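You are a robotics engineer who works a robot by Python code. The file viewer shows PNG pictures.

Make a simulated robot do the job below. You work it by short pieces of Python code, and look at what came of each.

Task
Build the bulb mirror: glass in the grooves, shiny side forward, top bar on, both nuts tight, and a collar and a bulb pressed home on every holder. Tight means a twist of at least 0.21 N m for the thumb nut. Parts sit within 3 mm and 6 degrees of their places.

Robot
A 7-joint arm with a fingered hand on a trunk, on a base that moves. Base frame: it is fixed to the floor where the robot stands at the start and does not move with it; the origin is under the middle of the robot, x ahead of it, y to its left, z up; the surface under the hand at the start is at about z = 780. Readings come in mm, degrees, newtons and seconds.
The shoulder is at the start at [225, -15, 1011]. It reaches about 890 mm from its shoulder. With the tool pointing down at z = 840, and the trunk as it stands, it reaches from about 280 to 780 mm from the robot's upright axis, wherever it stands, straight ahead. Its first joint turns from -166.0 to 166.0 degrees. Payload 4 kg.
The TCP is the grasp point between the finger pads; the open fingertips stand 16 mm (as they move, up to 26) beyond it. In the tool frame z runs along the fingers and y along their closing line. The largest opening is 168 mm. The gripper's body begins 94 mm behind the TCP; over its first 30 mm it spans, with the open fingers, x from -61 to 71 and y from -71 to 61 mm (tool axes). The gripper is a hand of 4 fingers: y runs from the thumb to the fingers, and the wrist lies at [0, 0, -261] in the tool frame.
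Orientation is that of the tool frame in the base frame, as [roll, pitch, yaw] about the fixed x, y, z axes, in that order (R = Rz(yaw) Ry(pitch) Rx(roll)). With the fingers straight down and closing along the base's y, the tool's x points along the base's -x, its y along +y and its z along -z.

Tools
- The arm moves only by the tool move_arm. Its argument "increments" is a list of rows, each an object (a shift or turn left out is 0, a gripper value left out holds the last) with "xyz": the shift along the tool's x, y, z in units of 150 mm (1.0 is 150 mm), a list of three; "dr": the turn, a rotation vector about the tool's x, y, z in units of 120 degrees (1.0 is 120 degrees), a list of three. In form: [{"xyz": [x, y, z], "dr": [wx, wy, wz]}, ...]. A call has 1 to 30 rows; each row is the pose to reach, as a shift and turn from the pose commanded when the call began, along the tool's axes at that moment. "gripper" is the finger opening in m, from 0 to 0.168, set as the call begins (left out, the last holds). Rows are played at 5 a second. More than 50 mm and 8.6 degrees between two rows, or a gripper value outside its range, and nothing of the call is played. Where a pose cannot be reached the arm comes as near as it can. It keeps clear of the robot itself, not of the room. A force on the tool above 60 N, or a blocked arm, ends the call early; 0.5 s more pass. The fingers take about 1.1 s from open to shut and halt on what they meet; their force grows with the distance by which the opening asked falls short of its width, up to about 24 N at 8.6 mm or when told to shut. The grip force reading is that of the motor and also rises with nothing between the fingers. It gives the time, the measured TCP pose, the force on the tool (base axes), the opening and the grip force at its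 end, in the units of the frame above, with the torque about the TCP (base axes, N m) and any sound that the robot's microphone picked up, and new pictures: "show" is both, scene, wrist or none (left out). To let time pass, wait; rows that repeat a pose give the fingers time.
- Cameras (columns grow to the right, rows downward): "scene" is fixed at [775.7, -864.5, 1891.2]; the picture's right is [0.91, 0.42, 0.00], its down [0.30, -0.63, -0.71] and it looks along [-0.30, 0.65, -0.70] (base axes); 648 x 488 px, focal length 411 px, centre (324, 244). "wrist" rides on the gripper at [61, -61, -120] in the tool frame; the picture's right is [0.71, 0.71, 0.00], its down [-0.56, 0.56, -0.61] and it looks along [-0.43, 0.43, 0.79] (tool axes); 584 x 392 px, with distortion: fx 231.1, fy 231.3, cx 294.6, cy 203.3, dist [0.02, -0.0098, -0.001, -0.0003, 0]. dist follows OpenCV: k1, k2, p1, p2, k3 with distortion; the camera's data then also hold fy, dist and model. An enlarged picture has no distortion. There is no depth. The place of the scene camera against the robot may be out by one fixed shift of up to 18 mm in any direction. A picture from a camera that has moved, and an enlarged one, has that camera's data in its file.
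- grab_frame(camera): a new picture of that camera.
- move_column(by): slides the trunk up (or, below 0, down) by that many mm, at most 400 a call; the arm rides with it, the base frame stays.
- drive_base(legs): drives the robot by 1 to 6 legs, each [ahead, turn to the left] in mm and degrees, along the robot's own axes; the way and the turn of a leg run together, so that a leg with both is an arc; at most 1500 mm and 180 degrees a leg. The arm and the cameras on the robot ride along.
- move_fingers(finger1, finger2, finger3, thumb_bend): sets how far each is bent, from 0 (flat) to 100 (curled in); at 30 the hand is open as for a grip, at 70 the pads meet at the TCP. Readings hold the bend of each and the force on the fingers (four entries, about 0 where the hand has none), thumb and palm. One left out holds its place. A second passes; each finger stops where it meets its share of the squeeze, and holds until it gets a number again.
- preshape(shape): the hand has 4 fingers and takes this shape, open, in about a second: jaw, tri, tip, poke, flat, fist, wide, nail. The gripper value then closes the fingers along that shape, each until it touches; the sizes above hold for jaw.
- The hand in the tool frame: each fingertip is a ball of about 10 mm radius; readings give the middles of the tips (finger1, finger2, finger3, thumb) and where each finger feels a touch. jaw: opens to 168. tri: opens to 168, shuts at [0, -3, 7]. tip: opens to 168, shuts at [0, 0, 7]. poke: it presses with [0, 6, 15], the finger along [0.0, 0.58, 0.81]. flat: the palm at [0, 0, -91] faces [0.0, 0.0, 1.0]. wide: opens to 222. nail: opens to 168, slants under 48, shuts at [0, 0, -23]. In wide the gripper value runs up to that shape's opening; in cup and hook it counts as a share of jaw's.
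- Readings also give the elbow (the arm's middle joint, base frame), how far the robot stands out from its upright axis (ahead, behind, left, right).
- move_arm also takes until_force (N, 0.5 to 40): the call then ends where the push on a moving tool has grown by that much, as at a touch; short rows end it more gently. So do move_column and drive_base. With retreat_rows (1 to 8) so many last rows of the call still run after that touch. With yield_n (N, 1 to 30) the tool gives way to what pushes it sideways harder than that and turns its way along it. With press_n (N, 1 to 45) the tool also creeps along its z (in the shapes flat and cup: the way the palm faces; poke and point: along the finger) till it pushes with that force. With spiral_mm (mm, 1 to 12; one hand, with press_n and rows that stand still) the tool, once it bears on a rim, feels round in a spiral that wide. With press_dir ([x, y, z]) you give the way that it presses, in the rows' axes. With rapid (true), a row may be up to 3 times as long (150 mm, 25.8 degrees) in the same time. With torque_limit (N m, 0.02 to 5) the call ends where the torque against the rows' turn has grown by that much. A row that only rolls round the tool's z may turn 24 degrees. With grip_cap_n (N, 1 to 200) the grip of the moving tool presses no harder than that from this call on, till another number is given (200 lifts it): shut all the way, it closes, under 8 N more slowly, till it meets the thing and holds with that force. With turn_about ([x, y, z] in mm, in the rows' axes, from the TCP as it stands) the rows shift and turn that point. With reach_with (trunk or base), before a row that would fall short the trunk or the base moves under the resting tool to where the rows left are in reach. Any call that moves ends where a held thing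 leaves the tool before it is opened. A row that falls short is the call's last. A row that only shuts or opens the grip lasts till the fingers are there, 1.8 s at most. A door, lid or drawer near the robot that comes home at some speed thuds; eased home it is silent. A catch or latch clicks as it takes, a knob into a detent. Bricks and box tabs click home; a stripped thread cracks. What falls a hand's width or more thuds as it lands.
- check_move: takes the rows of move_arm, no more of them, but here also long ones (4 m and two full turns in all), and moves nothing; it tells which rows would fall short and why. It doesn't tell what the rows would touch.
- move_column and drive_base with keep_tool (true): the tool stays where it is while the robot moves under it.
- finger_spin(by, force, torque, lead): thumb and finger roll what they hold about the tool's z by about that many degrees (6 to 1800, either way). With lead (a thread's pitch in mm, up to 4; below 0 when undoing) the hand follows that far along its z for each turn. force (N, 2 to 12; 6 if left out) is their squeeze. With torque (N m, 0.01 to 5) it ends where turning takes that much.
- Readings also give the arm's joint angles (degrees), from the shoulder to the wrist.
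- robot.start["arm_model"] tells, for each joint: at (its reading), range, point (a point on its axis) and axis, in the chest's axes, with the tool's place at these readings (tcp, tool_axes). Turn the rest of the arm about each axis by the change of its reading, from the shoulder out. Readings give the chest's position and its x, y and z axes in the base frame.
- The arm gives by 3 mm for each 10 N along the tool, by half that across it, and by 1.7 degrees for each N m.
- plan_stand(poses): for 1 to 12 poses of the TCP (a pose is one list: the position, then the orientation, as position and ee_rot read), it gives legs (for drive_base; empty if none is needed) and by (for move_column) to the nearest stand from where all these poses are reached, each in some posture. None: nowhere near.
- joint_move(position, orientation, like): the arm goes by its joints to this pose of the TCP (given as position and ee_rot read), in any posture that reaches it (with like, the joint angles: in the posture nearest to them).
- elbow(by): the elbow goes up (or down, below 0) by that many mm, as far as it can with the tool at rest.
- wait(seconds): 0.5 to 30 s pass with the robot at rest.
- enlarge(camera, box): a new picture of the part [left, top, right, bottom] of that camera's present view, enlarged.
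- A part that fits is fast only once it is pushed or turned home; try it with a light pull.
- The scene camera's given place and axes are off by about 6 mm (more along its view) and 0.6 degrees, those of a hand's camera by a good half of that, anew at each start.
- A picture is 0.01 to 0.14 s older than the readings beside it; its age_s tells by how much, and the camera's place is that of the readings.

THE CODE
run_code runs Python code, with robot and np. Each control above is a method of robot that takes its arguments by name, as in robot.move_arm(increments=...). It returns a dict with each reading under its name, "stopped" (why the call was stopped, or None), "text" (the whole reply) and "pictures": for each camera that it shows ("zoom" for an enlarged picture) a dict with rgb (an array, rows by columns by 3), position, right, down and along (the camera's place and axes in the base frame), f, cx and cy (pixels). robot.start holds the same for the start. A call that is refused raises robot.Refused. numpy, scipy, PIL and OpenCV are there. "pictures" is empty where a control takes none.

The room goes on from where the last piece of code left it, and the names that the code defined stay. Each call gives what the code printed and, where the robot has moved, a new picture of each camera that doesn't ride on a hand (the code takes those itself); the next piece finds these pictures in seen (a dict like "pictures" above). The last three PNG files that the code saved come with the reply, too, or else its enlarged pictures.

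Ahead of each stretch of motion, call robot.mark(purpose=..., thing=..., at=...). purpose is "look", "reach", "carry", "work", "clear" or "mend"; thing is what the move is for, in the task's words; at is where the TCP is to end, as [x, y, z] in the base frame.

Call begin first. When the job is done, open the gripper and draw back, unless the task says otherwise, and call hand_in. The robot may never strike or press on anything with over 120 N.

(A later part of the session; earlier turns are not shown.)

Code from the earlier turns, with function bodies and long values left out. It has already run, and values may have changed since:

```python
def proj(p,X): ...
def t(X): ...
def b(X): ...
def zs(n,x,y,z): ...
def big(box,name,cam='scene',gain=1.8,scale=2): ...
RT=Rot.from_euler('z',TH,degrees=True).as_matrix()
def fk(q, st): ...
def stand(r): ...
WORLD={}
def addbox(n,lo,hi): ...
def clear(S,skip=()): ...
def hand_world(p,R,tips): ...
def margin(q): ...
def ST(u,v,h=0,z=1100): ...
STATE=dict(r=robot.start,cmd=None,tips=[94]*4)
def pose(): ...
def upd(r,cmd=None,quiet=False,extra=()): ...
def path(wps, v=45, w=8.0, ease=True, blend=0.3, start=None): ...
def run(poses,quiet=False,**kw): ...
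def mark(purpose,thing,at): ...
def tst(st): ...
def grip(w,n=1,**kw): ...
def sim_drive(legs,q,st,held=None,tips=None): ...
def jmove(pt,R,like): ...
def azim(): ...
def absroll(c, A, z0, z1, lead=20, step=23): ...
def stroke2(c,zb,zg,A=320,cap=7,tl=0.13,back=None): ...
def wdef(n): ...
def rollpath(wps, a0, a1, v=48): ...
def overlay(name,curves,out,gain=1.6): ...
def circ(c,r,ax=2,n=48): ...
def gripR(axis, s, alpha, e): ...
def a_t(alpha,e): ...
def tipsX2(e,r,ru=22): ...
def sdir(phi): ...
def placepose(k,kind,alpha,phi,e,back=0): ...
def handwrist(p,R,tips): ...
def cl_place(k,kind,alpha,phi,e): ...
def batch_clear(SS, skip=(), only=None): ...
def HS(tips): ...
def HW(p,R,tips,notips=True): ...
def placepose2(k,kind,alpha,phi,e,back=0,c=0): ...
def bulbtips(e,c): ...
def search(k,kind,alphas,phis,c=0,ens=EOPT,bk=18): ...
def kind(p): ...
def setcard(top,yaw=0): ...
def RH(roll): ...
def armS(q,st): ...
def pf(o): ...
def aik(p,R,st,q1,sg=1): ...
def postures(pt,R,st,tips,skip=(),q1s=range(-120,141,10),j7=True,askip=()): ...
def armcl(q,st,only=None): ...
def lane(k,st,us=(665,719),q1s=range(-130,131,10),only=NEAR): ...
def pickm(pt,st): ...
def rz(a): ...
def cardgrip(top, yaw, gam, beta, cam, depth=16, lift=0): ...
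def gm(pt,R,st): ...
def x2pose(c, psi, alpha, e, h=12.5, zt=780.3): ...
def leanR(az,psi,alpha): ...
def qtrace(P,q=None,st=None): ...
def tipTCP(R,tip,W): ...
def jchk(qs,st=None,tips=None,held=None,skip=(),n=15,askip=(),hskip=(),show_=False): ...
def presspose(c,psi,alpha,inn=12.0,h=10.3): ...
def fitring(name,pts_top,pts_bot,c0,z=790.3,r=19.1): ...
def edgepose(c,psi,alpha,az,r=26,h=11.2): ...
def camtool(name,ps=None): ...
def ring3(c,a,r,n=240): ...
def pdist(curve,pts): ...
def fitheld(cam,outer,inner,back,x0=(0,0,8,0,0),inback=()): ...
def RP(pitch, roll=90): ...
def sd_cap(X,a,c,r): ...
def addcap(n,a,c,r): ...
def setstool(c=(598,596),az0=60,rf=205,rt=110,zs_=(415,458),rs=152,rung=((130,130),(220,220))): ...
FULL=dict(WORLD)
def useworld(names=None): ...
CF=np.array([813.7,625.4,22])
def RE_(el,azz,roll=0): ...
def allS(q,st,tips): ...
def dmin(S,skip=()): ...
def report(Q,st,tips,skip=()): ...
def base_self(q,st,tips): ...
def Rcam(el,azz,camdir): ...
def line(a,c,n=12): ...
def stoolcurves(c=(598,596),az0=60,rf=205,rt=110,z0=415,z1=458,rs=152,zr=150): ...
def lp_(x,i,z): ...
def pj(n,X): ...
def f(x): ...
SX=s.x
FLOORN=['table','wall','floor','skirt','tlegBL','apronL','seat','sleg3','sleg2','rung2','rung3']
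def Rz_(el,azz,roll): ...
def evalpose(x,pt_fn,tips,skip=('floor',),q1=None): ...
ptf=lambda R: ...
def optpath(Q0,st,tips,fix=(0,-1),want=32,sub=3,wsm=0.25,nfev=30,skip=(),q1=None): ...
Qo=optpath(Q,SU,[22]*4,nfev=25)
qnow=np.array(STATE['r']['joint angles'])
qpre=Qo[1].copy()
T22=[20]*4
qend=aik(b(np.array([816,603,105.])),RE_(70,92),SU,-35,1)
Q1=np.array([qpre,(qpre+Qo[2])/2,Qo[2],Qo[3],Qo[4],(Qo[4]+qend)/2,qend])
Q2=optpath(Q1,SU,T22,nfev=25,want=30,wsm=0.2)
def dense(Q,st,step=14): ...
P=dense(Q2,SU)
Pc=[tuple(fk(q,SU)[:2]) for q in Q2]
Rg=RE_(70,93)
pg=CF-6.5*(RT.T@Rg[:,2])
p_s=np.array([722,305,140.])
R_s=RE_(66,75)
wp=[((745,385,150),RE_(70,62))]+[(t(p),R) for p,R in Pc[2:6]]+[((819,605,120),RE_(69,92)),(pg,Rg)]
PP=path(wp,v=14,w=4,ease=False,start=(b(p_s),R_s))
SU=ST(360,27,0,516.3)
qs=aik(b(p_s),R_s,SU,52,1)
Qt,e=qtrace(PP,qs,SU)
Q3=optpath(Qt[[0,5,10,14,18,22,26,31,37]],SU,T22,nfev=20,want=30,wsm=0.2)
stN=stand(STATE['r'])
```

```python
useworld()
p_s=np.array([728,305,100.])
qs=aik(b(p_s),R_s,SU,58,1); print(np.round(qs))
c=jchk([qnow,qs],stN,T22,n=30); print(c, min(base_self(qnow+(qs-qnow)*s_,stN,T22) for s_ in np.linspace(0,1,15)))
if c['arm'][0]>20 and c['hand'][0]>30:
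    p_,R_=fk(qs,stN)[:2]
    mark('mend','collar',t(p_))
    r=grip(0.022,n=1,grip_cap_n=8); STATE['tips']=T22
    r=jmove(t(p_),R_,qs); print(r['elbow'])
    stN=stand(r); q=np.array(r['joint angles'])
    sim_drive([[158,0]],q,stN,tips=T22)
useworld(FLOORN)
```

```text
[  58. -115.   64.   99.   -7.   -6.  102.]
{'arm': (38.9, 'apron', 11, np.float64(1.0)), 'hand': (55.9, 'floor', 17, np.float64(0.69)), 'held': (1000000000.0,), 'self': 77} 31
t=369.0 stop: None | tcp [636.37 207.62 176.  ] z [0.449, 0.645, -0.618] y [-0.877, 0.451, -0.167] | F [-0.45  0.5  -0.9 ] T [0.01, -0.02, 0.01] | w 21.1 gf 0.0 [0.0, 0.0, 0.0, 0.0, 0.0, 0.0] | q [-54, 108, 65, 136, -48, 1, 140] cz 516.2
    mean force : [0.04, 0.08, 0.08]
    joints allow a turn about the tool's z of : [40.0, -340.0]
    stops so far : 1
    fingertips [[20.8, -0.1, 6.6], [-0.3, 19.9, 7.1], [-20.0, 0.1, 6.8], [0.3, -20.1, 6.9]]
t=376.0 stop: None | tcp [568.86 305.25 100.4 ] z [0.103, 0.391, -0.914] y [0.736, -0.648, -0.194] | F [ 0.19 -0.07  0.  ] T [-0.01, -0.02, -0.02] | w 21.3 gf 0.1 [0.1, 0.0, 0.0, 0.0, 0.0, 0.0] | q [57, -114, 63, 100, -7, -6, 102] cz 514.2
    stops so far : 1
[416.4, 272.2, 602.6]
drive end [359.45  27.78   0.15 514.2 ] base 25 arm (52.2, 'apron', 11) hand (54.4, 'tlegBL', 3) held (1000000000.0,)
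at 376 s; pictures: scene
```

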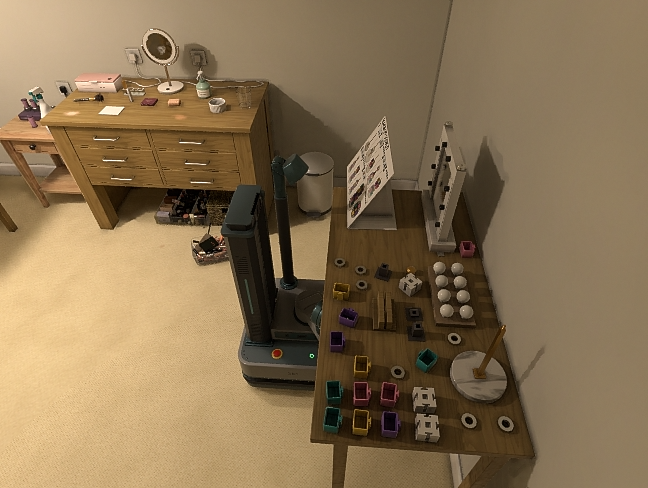

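```python
mark('mend','collar',(725,305,100))
r=upd(robot.drive_base(legs=[[156,0]]))
SU=stand(r); print(tst(SU))
big([290,140,400,260],'s1',gain=1.5)
q=np.array(r['joint angles'])
wp=[(t(fk(x,ST(360,27,0,516.3))[0]),fk(x,ST(360,27,0,516.3))[1]) for x in Q3[1:8]]
for p,R in wp: print(np.round(p), np.round(RT.T@R[:,2],2), np.round(RT.T@R@np.array([.707,-.707,0]),2))
PP=path(wp+[((819,606,124),RE_(69,92)),(pg,Rg)],v=14,w=4,ease=False)
Qt,e=qtrace(PP,q,SU);print(e);report(Qt[::3],SU,T22,skip=('floor',))
```

```text
t=377.3 stop: None | tcp [727.55 306.48  99.5 ] z [0.103, 0.392, -0.914] y [0.735, -0.649, -0.196] | F [ 0.41 -0.05  0.2 ] T [0.01, 0.03, 0.04] | w 21.3 gf 0.1 [0.0, 0.1, 0.1, 0.0, 0.0, 0.0] | q [57, -114, 63, 100, -7, -6, 102] cz 514.7
    stops so far : 1
[358.27  27.94   0.07 514.7 ]
[724. 353. 173.] [ 0.1   0.33 -0.94] [0.05 0.94 0.33]
[737. 403. 224.] [ 0.13  0.29 -0.95] [0.17 0.94 0.31]
[791. 460. 304.] [ 0.22  0.34 -0.92] [0.28 0.88 0.39]
[811. 478. 314.] [ 0.22  0.26 -0.94] [0.28 0.9  0.32]
[816. 483. 289.] [ 0.15  0.16 -0.97] [0.2  0.96 0.19]
[820. 514. 268.] [ 0.09  0.16 -0.98] [0.06 0.98 0.16]
[823. 593. 253.] [ 0.05  0.31 -0.95] [-0.05  0.95  0.31]
0.00011626867403962173
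[57, -114, 63, 100, -7, -6, 102] [726 306 101] az 75 el 66 [(55.1, 'tlegBL', 21), (90.8, 'table', 4)] 112
[54, -115, 58, 99, -5, 2, 108] [726 329 135] az 74 el 68 [(53.5, 'tlegBL', 21), (68.3, 'table', 4)] 116
[51, -114, 53, 97, -3, 10, 114] [725 351 169] az 73 el 70 [(49.5, 'table', 4), (52.6, 'tlegBL', 21)] 133
[47, -113, 51, 92, -1, 18, 119] [731 379 200] az 70 el 71 [(39.9, 'table', 4), (52.7, 'tlegBL', 21)] 156
[43, -111, 49, 87, 1, 24, 124] [741 406 229] az 66 el 71 [(34.0, 'table', 4), (36.4, 'seat', 61)] 178
[40, -108, 48, 83, 3, 28, 126] [761 428 259] az 62 el 69 [(27.6, 'seat', 61), (29.1, 'table', 4)] 202
[37, -105, 47, 79, 4, 32, 128] [781 449 288] az 59 el 67 [(21.7, 'sleg3', 51), (21.8, 'tlegBL', 31)] 226
[29, -98, 48, 71, 8, 40, 127] [805 473 311] az 52 el 69 [(26.4, 'seat', 56), (26.7, 'tlegBL', 13)] 254
[19, -86, 54, 63, 7, 50, 119] [816 484 290] az 48 el 76 [(26.7, 'seat', 56), (27.4, 'sleg3', 51)] 245
[10, -76, 60, 55, 1, 54, 114] [820 517 268] az 62 el 79 [(25.3, 'wall', 21), (25.7, 'tlegBL', 12)] 242
[5, -70, 64, 50, -4, 51, 114] [822 557 260] az 74 el 75 [(19.4, 'sleg3', 41), (21.6, 'seat', 57)] 242
[0, -64, 69, 45, -8, 48, 114] [823 590 245] az 81 el 72 [(20.3, 'seat', 14), (20.3, 'tlegBL', 9)] 232
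[-2, -61, 74, 43, -10, 44, 115] [822 598 206] az 85 el 71 [(14.2, 'seat', 14), (17.1, 'tlegBL', 9)] 220
[-4, -58, 80, 41, -12, 40, 115] [820 602 165] az 89 el 70 [(13.5, 'rung3', 41), (14.5, 'tlegBL', 9)] 207
[-8, -52, 86, 38, -13, 37, 115] [819 607 124] az 92 el 69 [(14.7, 'tlegBL', 9), (16.5, 'wall', 13)] 194
[-15, -44, 93, 34, -13, 35, 114] [817 613  83] az 92 el 69 [(13.4, 'skirt', 31), (14.9, 'rung3', 46)] 181
[-26, -32, 100, 27, -14, 35, 113] [815 621  42] az 93 el 70 [(13.3, 'sleg3', 14), (15.1, 'skirt', 21)] 167
at 377 s; pictures: scene, s1.png
```

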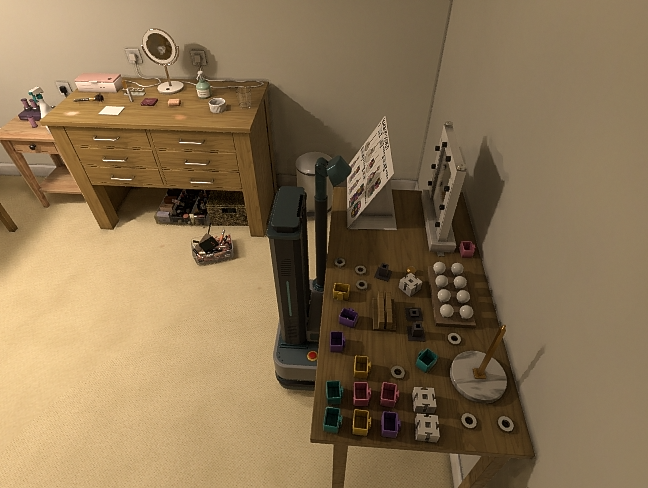

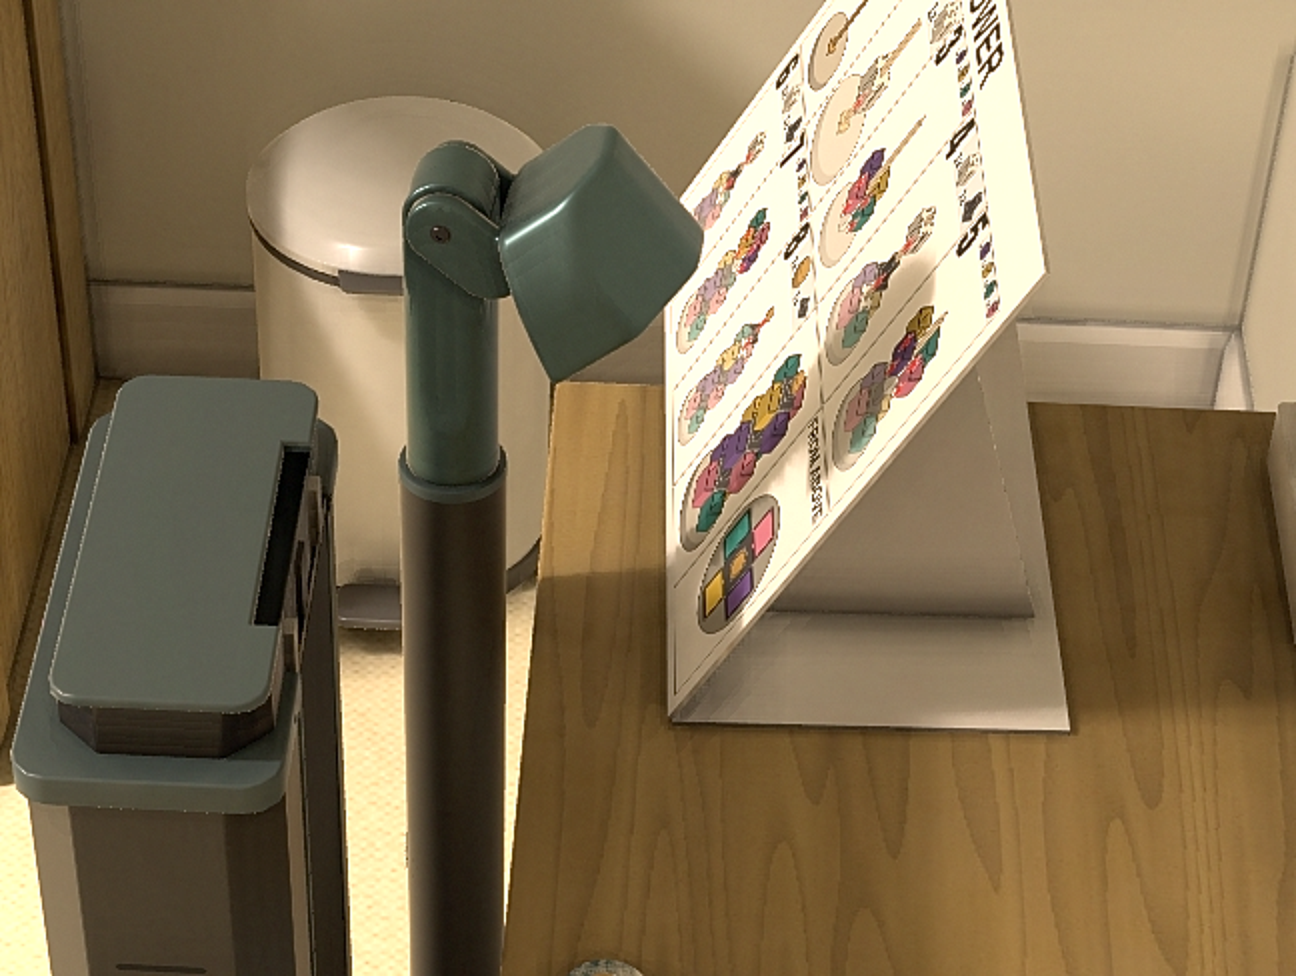

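```python
WPF=wp
mark('mend','collar',pg)
P=path(WPF[:1]+[((750,416,243),WPF[1][1])],v=25,w=5)
r=run(P); print(r['elbow'])
big([0,0,584,392],'u5',cam='wrist',gain=1.8)
def floorcurves():
    o=[(circ([SX[0],SX[1],412],150),(255,0,0))]
    for i in range(4): o+=[(line(lp_(SX,i,0),lp_(SX,i,200 if i==3 else 300)),(0,0,255))]
    o+=[(line((uu,vv,0),(uu,vv,250)),(255,0,255)) for uu,vv in [(828,328),(828,367),(867,367)]]+[(line((883.5,200,0),(883.5,700,0)),(0,255,255))]
    o.append((ring3((813.7,625.4,19),(0.56,0.83,0),19.1,40),(255,0,0)));return o
overlay('u5',floorcurves()[1:],'ov.png',gain=1.0)
```

```text
t=380.4 stop: None | tcp [750.56 416.18 242.5 ] z [0.124, 0.292, -0.948] y [0.577, -0.799, -0.171] | F [-0.81 -0.43  0.8 ] T [-0.02, -0.03, -0.02] | w 21.3 gf 0.0 [0.0, 0.0, 0.0, 0.0, 0.1, 0.0] | q [40, -108, 49, 85, 0, 28, 123] cz 513.1
    joints allow a turn about the tool's z of : [50.0, -290.0]
    stops so far : 1
[540.7, 344.5, 659.9]
at 380 s; pictures: scene, u5.png, ov.png
```

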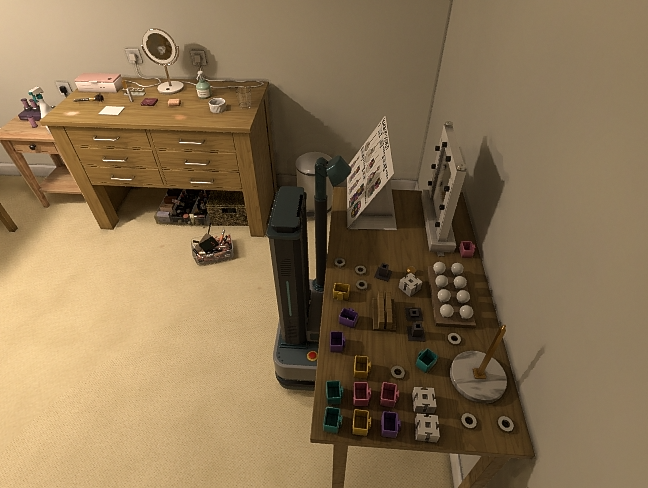

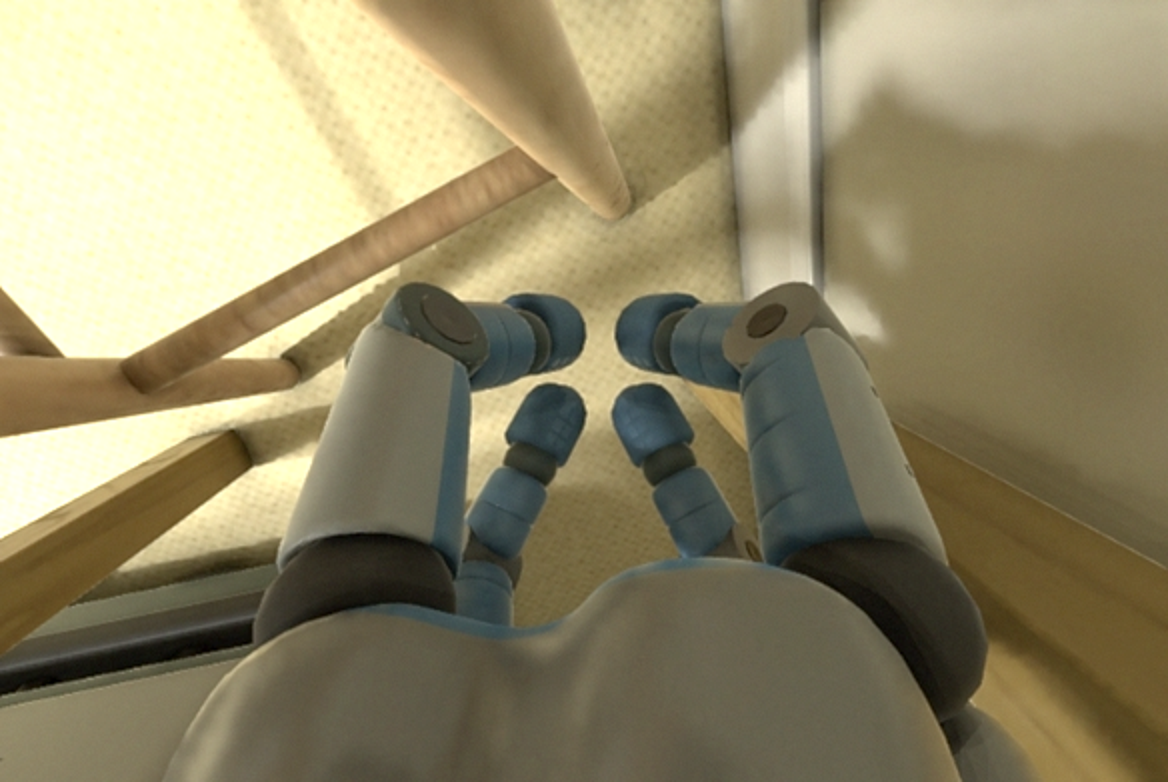

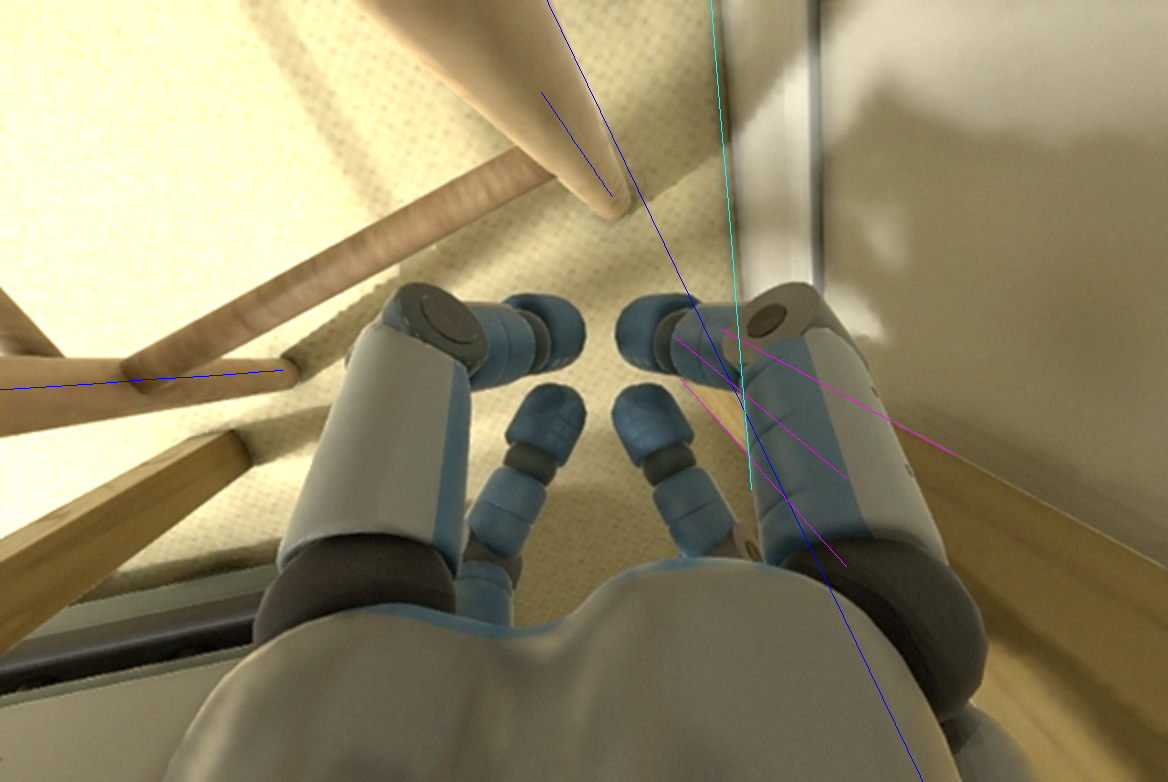

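```python
SU=stand(STATE['r'])
P=path(WPF[2:],v=14,w=4)
Qt,e=qtrace(P,None,SU); print(e,min(clear(allS(x,SU,T22)[0])[0] for x in Qt))
r=run(P,until_force=4); print(r['elbow'])
SU=stand(r); report([np.array(r['joint angles'])],SU,T22)
big([0,0,584,392],'u5',cam='wrist',gain=1.8)
big([220,0,370,150],'u6',cam='wrist',gain=1.6)
```

```text
0.0001765161599365443 (18.5, 'sleg3', 41)
t=391.0 stop: None | tcp [820.99 592.   253.7 ] z [0.051, 0.311, -0.949] y [0.737, -0.653, -0.174] | F [-0.28 -0.43 -0.4 ] T [-0.04, -0.02, 0.01] | w 21.3 gf 0.1 [0.1, 0.1, 0.1, 0.1, 0.0, 0.0] | q [0, -65, 70, 44, -8, 49, 114] cz 522.0
    joints allow a turn about the tool's z of : [60.0, -290.0]
    stops so far : 1
[553.1, 497.4, 581.2]
[0, -65, 70, 44, -8, 49, 114] [822 593 251] az 81 el 72 [(21.4, 'seat', 14), (22.4, 'sleg3', 41)] 230
at 391 s; pictures: scene, u5.png, u6.png
```

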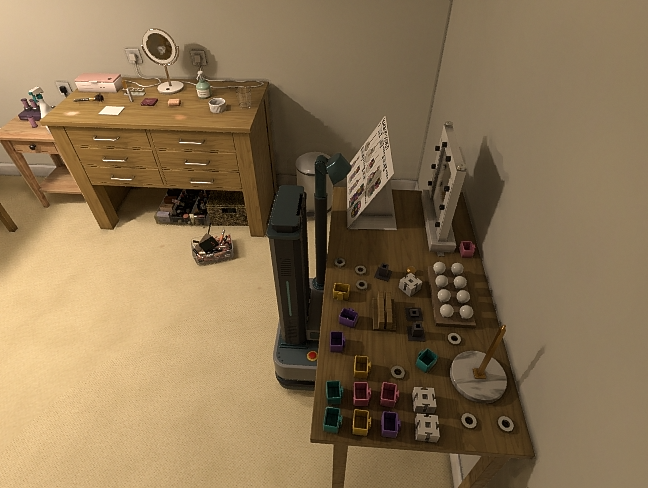

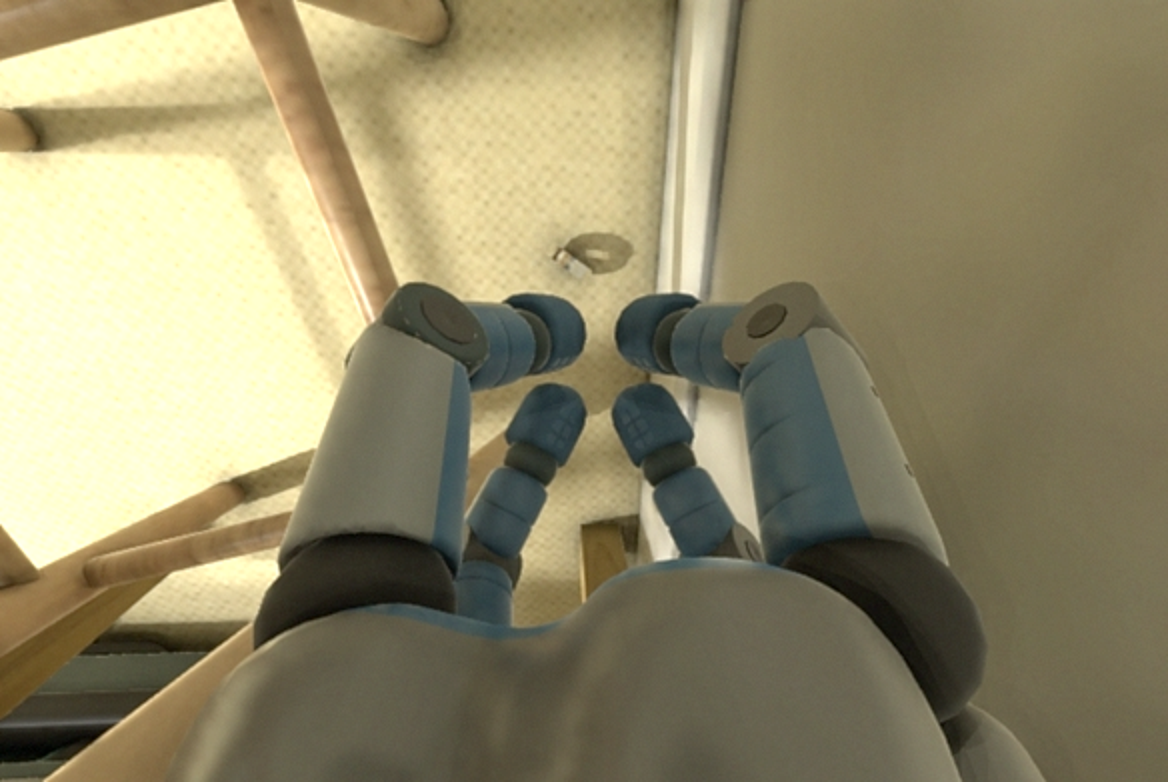

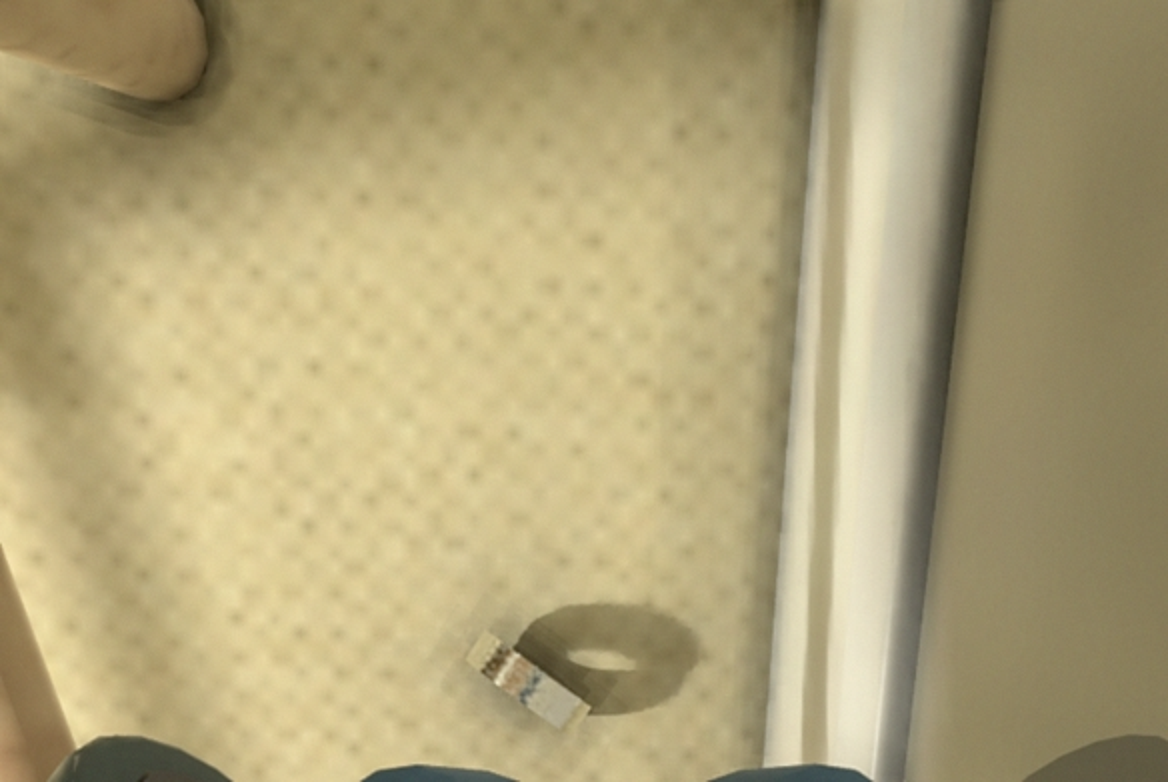

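```python
C4=np.array([zs('u6',*px,19) for px in [(466,659),(487,629),(591,708),(565,737)]]);print(C4,C4.mean(0))
d=(C4[2]+C4[3]-C4[0]-C4[1])/2;print(np.linalg.norm(d),np.degrees(np.arctan2(d[1],d[0])))
print('skirt',zs('u6',768,700,0),zs('u6',820,10,0))
CF=np.r_[C4.mean(0)[:2],22.5]
SU=stand(STATE['r'])
for roll in (0,-5,5):
    Rg=RE_(70,93,roll); pg=CF-6.5*(RT.T@Rg[:,2]); zt=RT.T@Rg[:,2]
    P=path([((819,604,135),RE_(69,92,roll)),(pg-55*zt,Rg),(pg,Rg)],v=14,w=4)
    Qt,e=qtrace(P,None,SU); print(roll,e,sorted({c[1]:c for c in sorted([c for x in Qt for c in clear(allS(x,SU,[34]*4)[0])[:4]],reverse=True)}.values()),np.round(Qt[-1]))
    for ax in (0,1): a=RT.T@Rg[:,ax]; print('   axis',ax,np.round(np.degrees(np.arctan2(a[1],a[0]))),np.round(a[2],2))
```

```text
[[797.07 629.67  19.  ]
 [803.22 638.08  19.  ]
 [834.06 616.59  19.  ]
 [826.45 608.07  19.  ]] [815.2 623.1  19. ]
37.02432846916689 -35.580904117360674
skirt [891.1  618.91   0.  ] [891.83 795.29   0.  ]
0 0.0001502015140057183 [(4.0, 'rung3', 41), (4.4, 'floor', 35), (6.9, 'skirt', 21), (8.0, 'sleg3', 41), (11.7, 'tlegBL', 9), (12.8, 'seat', 14), (15.8, 'wall', 31)] [-32. -24. 105.  23. -15.  35. 111.]
   axis 0 43.0 0.23
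   axis 1 -43.0 -0.25
-5 0.00015041089925496692 [(3.0, 'skirt', 31), (4.6, 'floor', 45), (6.7, 'rung3', 41), (8.1, 'sleg3', 41), (11.6, 'tlegBL', 9), (12.7, 'seat', 14), (14.3, 'wall', 31), (17.9, 'rung2', 46)] [-32. -24. 105.  23. -15.  35. 106.]
   axis 0 48.0 0.25
   axis 1 -38.0 -0.23
5 0.00014998668213500192 [(1.6, 'rung3', 41), (3.1, 'skirt', 21), (3.7, 'floor', 35), (7.9, 'sleg3', 41), (11.8, 'tlegBL', 9), (12.8, 'seat', 14), (14.0, 'wall', 21)] [-32. -24. 105.  23. -15.  35. 116.]
   axis 0 38.0 0.2
   axis 1 -48.0 -0.27
at 391 s; pictures: none, as the robot has not moved
```

```python
addbox('skirt',(888,-2000,0),(1000,2000,110)); FULL['skirt']=WORLD['skirt']
Rg=RE_(70,93,-3); zt=RT.T@Rg[:,2]; pg=CF-6.5*zt
P=path([((822,603,140),RE_(69,92,-3)),(pg-50*zt+[1,2,0],Rg)],v=14,w=4)
Qt,e=qtrace(P,None,SU); print(e,min(clear(allS(x,SU,T22)[0])[0] for x in Qt))
r=run(P,until_force=4); print(r['elbow'])
SU=stand(r); report([np.array(r['joint angles'])],SU,T22)
big([210,60,390,240],'u6',cam='wrist',gain=1.6)
```

```text
0.00019221607915035144 (9.3, 'tlegBL', 9)
t=399.2 stop: None | tcp [818.19 606.43  75.  ] z [-0.02, 0.345, -0.939] y [0.738, -0.628, -0.246] | F [-0.67 -0.6   0.2 ] T [0.02, 0.02, -0.01] | w 21.3 gf 0.0 [0.0, 0.0, 0.0, 0.0, 0.0, 0.1] | q [-16, -43, 94, 34, -13, 34, 110] cz 522.4
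    joints allow a turn about the tool's z of : [60.0, -280.0]
    stops so far : 1
[555.4, 536.3, 467.2]
[-16, -43, 94, 34, -13, 34, 110] [817 605  76] az 93 el 70 [(11.6, 'sleg3', 46), (15.3, 'rung3', 46)] 179
at 399 s; pictures: scene, u6.png
```

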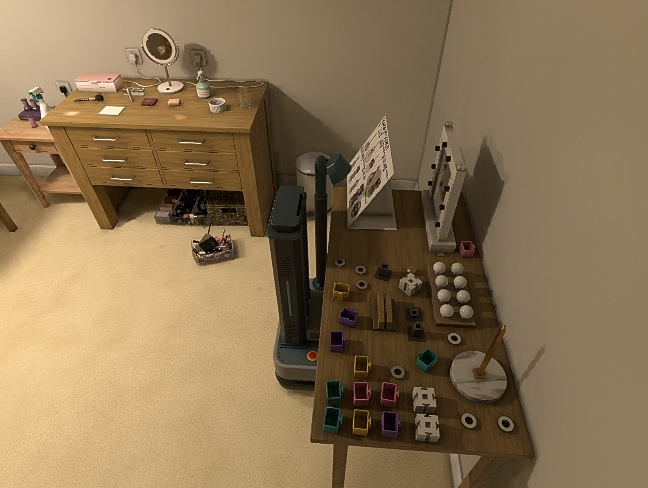

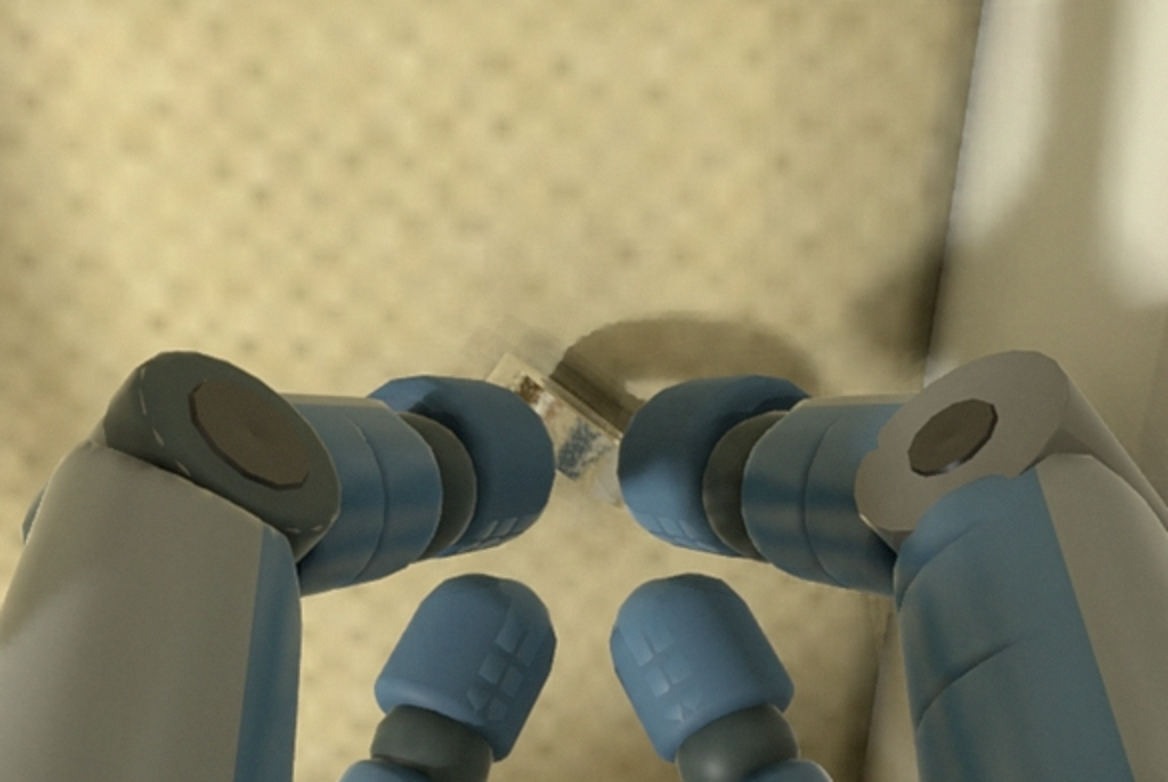

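```python
P=path([(pg-38*zt,Rg)],v=5,w=4)
r=run(P,gripper=0.052); STATE['tips']=[35]*4
big([230,90,370,230],'u6',cam='wrist',gain=1.6)
overlay('u6',[(ring3(np.r_[CF[:2],19]+s_*np.array([0.58,0.813,0]),(0.58,0.813,0),rr,60),(255,0,0)) for s_ in (5,-5) for rr in (19.1,)]+[(ring3(np.r_[CF[:2],19]+5*np.array([0.58,0.813,0]),(0.58,0.813,0),10.4,60),(255,0,0))],'ov.png',gain=1.0)
```

```text
t=400.6 stop: None | tcp [816.45 607.76  63.4 ] z [-0.015, 0.337, -0.941] y [0.737, -0.633, -0.238] | F [-0.28  0.11 -0.2 ] T [-0.03, 0.01, 0.03] | w 51.4 gf 0.1 [0.1, 0.0, 0.0, 0.1, 0.1, 0.0] | q [-19, -40, 96, 33, -13, 34, 110] cz 522.4
    joints allow a turn about the tool's z of : [70.0, -280.0]
    stops so far : 1
at 401 s; pictures: scene, u6.png, ov.png
```

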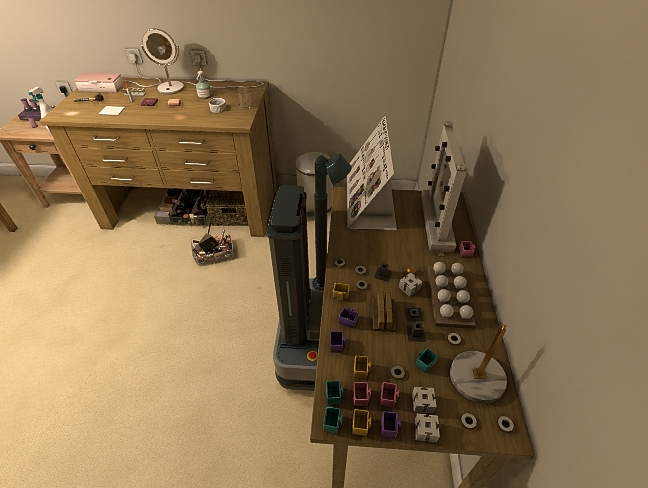

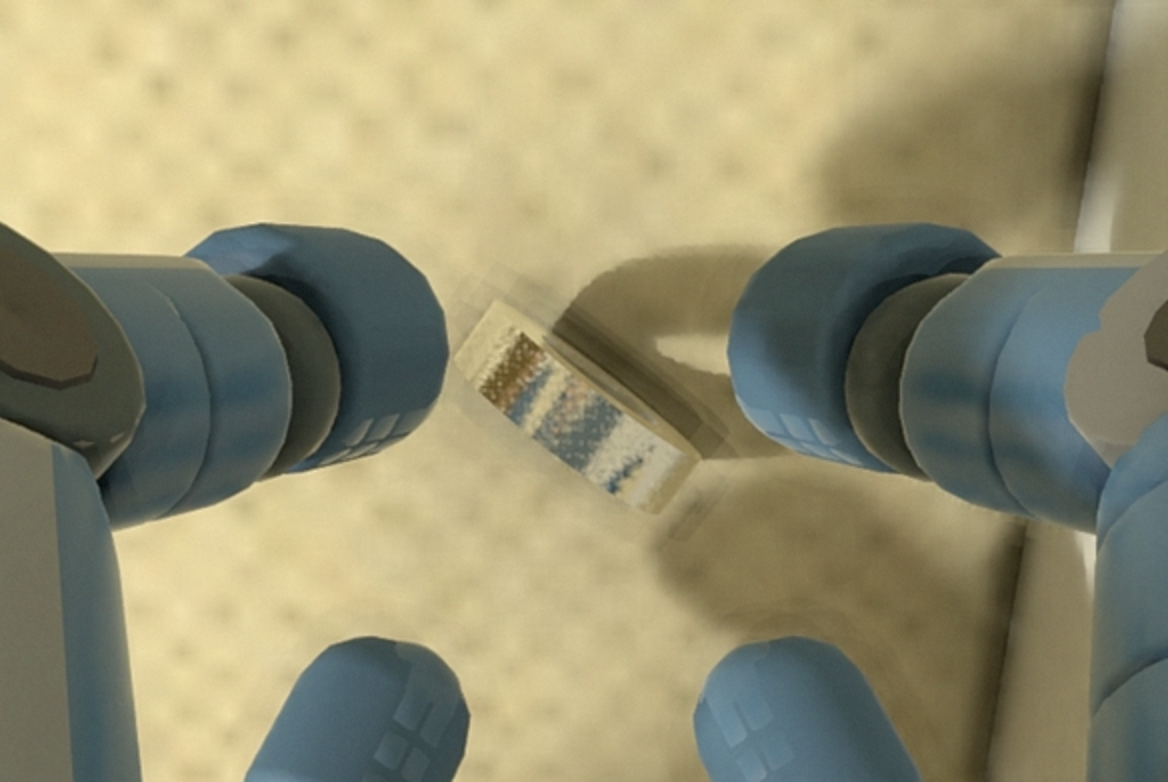

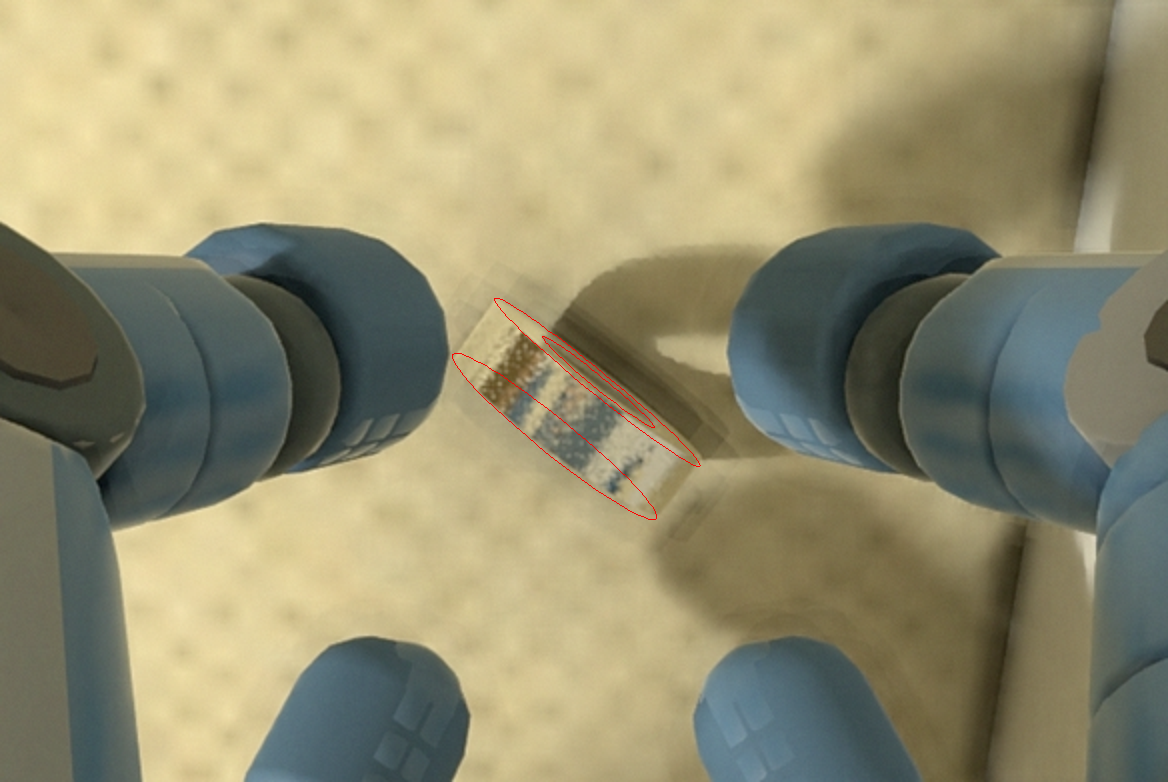

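```python
P=path([(pg,Rg)],v=8,w=4)
r=run(P,until_force=2); print(r['elbow'])
big([230,90,370,270],'u6',cam='wrist',gain=1.6)
p_,R_=pose(); print('ring centre in tool',R_.T@(b(np.r_[CF[:2],19])-p_))
cam=camtool('u6'); print(proj(cam,np.array([[0,0,6.5],[0,0,10]])))
```

```text
t=402.8 stop: None | tcp [814.22 619.82  28.1 ] z [-0.019, 0.344, -0.939] y [0.738, -0.628, -0.245] | F [0.28 0.43 0.4 ] T [0.01, 0.01, 0.0] | w 51.4 gf 0.1 [0.1, 0.1, 0.1, 0.0, 0.1, 0.0] | q [-32, -24, 104, 25, -15, 34, 108] cz 522.4
    joints allow a turn about the tool's z of : [70.0, -280.0]
    stops so far : 1
[531.2, 551.5, 422.8]
ring centre in tool [0.75 0.88 9.66]
[[581.   438.89]
 [580.78 426.31]]
at 403 s; pictures: scene, u6.png
```

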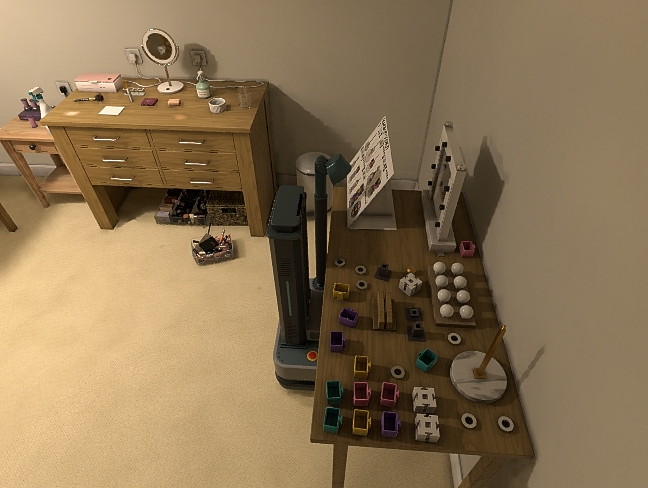

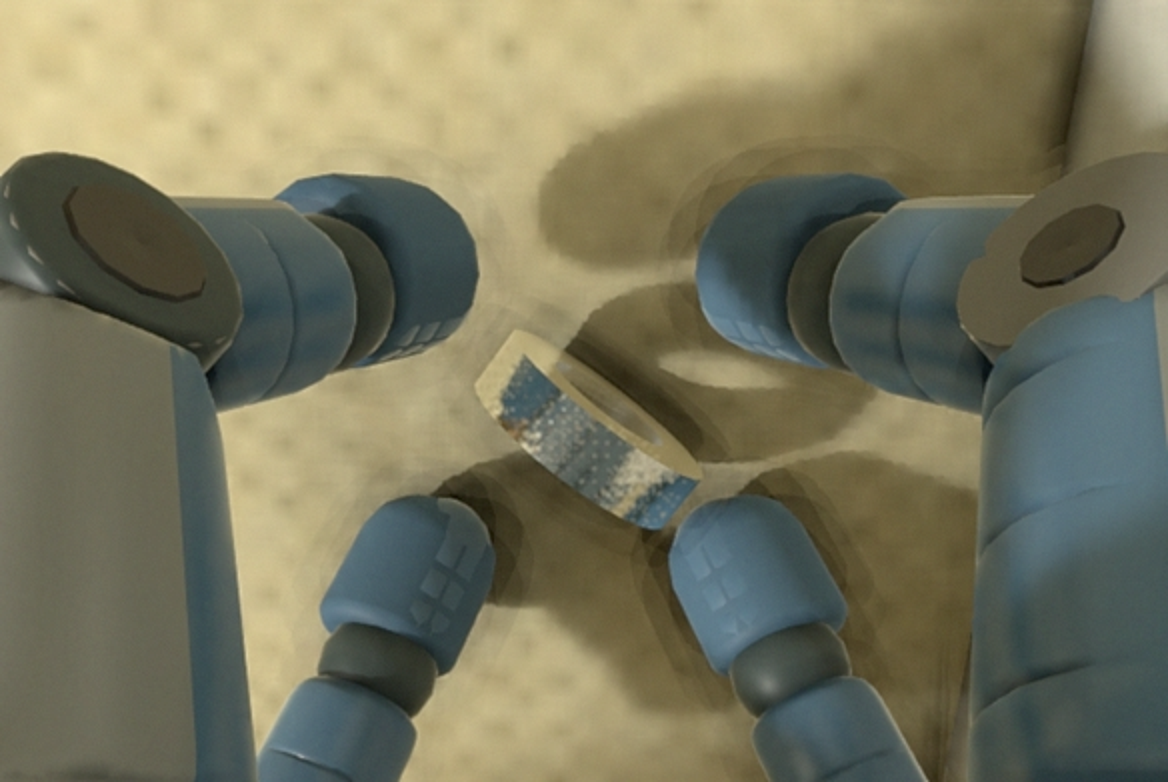

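```python
r=grip(0.0,n=4,grip_cap_n=6)
big([230,90,370,270],'u6',cam='wrist',gain=1.6)
```

```text
t=404.6 stop: None | tcp [814.39 619.97  28.4 ] z [-0.019, 0.344, -0.939] y [0.738, -0.628, -0.245] | F [-0.    0.54 -0.3 ] T [-0.0, -0.01, -0.01] | w 23.1 gf 0.1 [0.3, 0.7, 0.1, 0.1, 0.7, 0.1] | q [-32, -24, 104, 25, -15, 34, 108] cz 522.4
    mean force : [-0.01, 0.04, 0.28]
    touch : [[6.0, -0.3, 0.7], [-1.6, 19.3, 8.0], None, [0.8, -17.7, 7.1]]
    joints allow a turn about the tool's z of : [70.0, -280.0]
    stops so far : 1
    fingertips [[12.4, 0.0, 6.4], [0.0, 27.4, 7.1], [-11.2, -0.7, 6.0], [0.7, -27.6, 6.1]]
at 405 s; pictures: scene, u6.png
```

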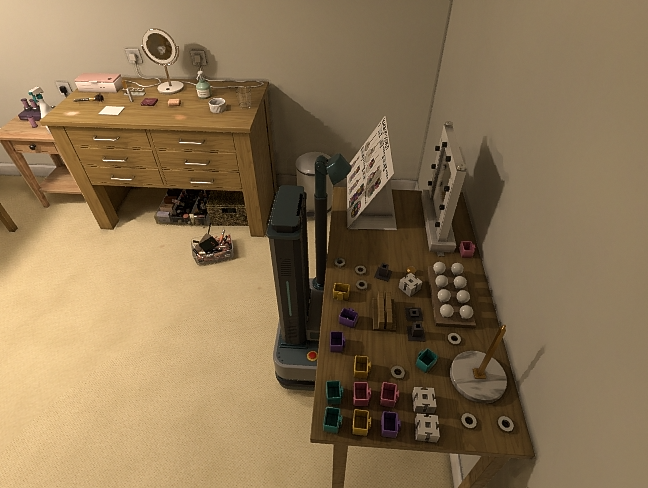

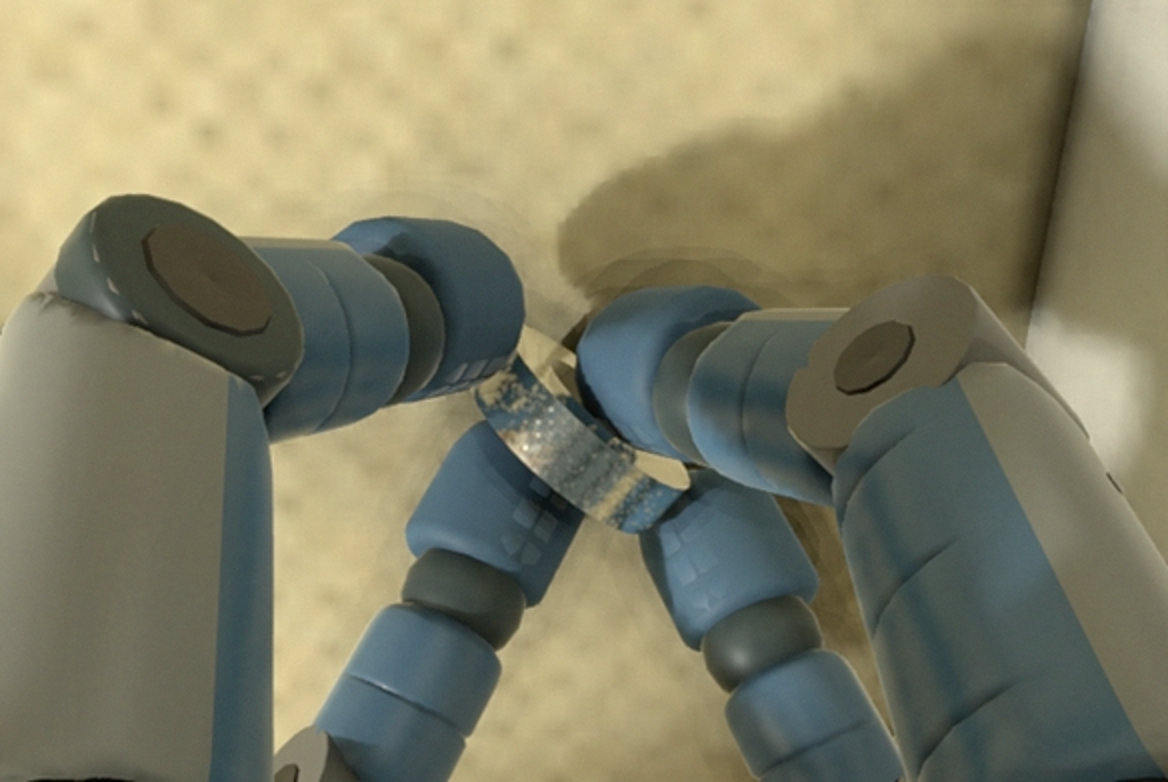

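```python
r=upd(robot.wait(seconds=1.0),STATE['cmd'],extra=('fingertips',))
print(r['fingertips'])
```

```text
t=405.6 stop: None | tcp [814.42 620.06  28.4 ] z [-0.019, 0.344, -0.939] y [0.738, -0.628, -0.245] | F [-0.02 -0.32  0.1 ] T [0.02, 0.02, 0.02] | w 23.0 gf 5.1 [2.6, 5.0, 3.3, 0.1, 5.3, 0.1] | q [-32, -24, 104, 25, -15, 34, 108] cz 522.4
    mean force : [-0.06, -0.06, 0.06]
    touch : [[4.9, -0.1, -0.3], [1.0, 18.2, 6.8], [-4.0, -2.4, 1.3], [-0.2, -18.1, 5.6]]
    stops so far : 1
    fingertips [[10.7, 0.5, 6.3], [-0.2, 25.9, 7.0], [-7.4, 0.7, 5.7], [-0.3, -25.3, 5.6]]
[[10.7, 0.5, 6.3], [-0.2, 25.9, 7.0], [-7.4, 0.7, 5.7], [-0.3, -25.3, 5.6]]
at 406 s; pictures: scene
```

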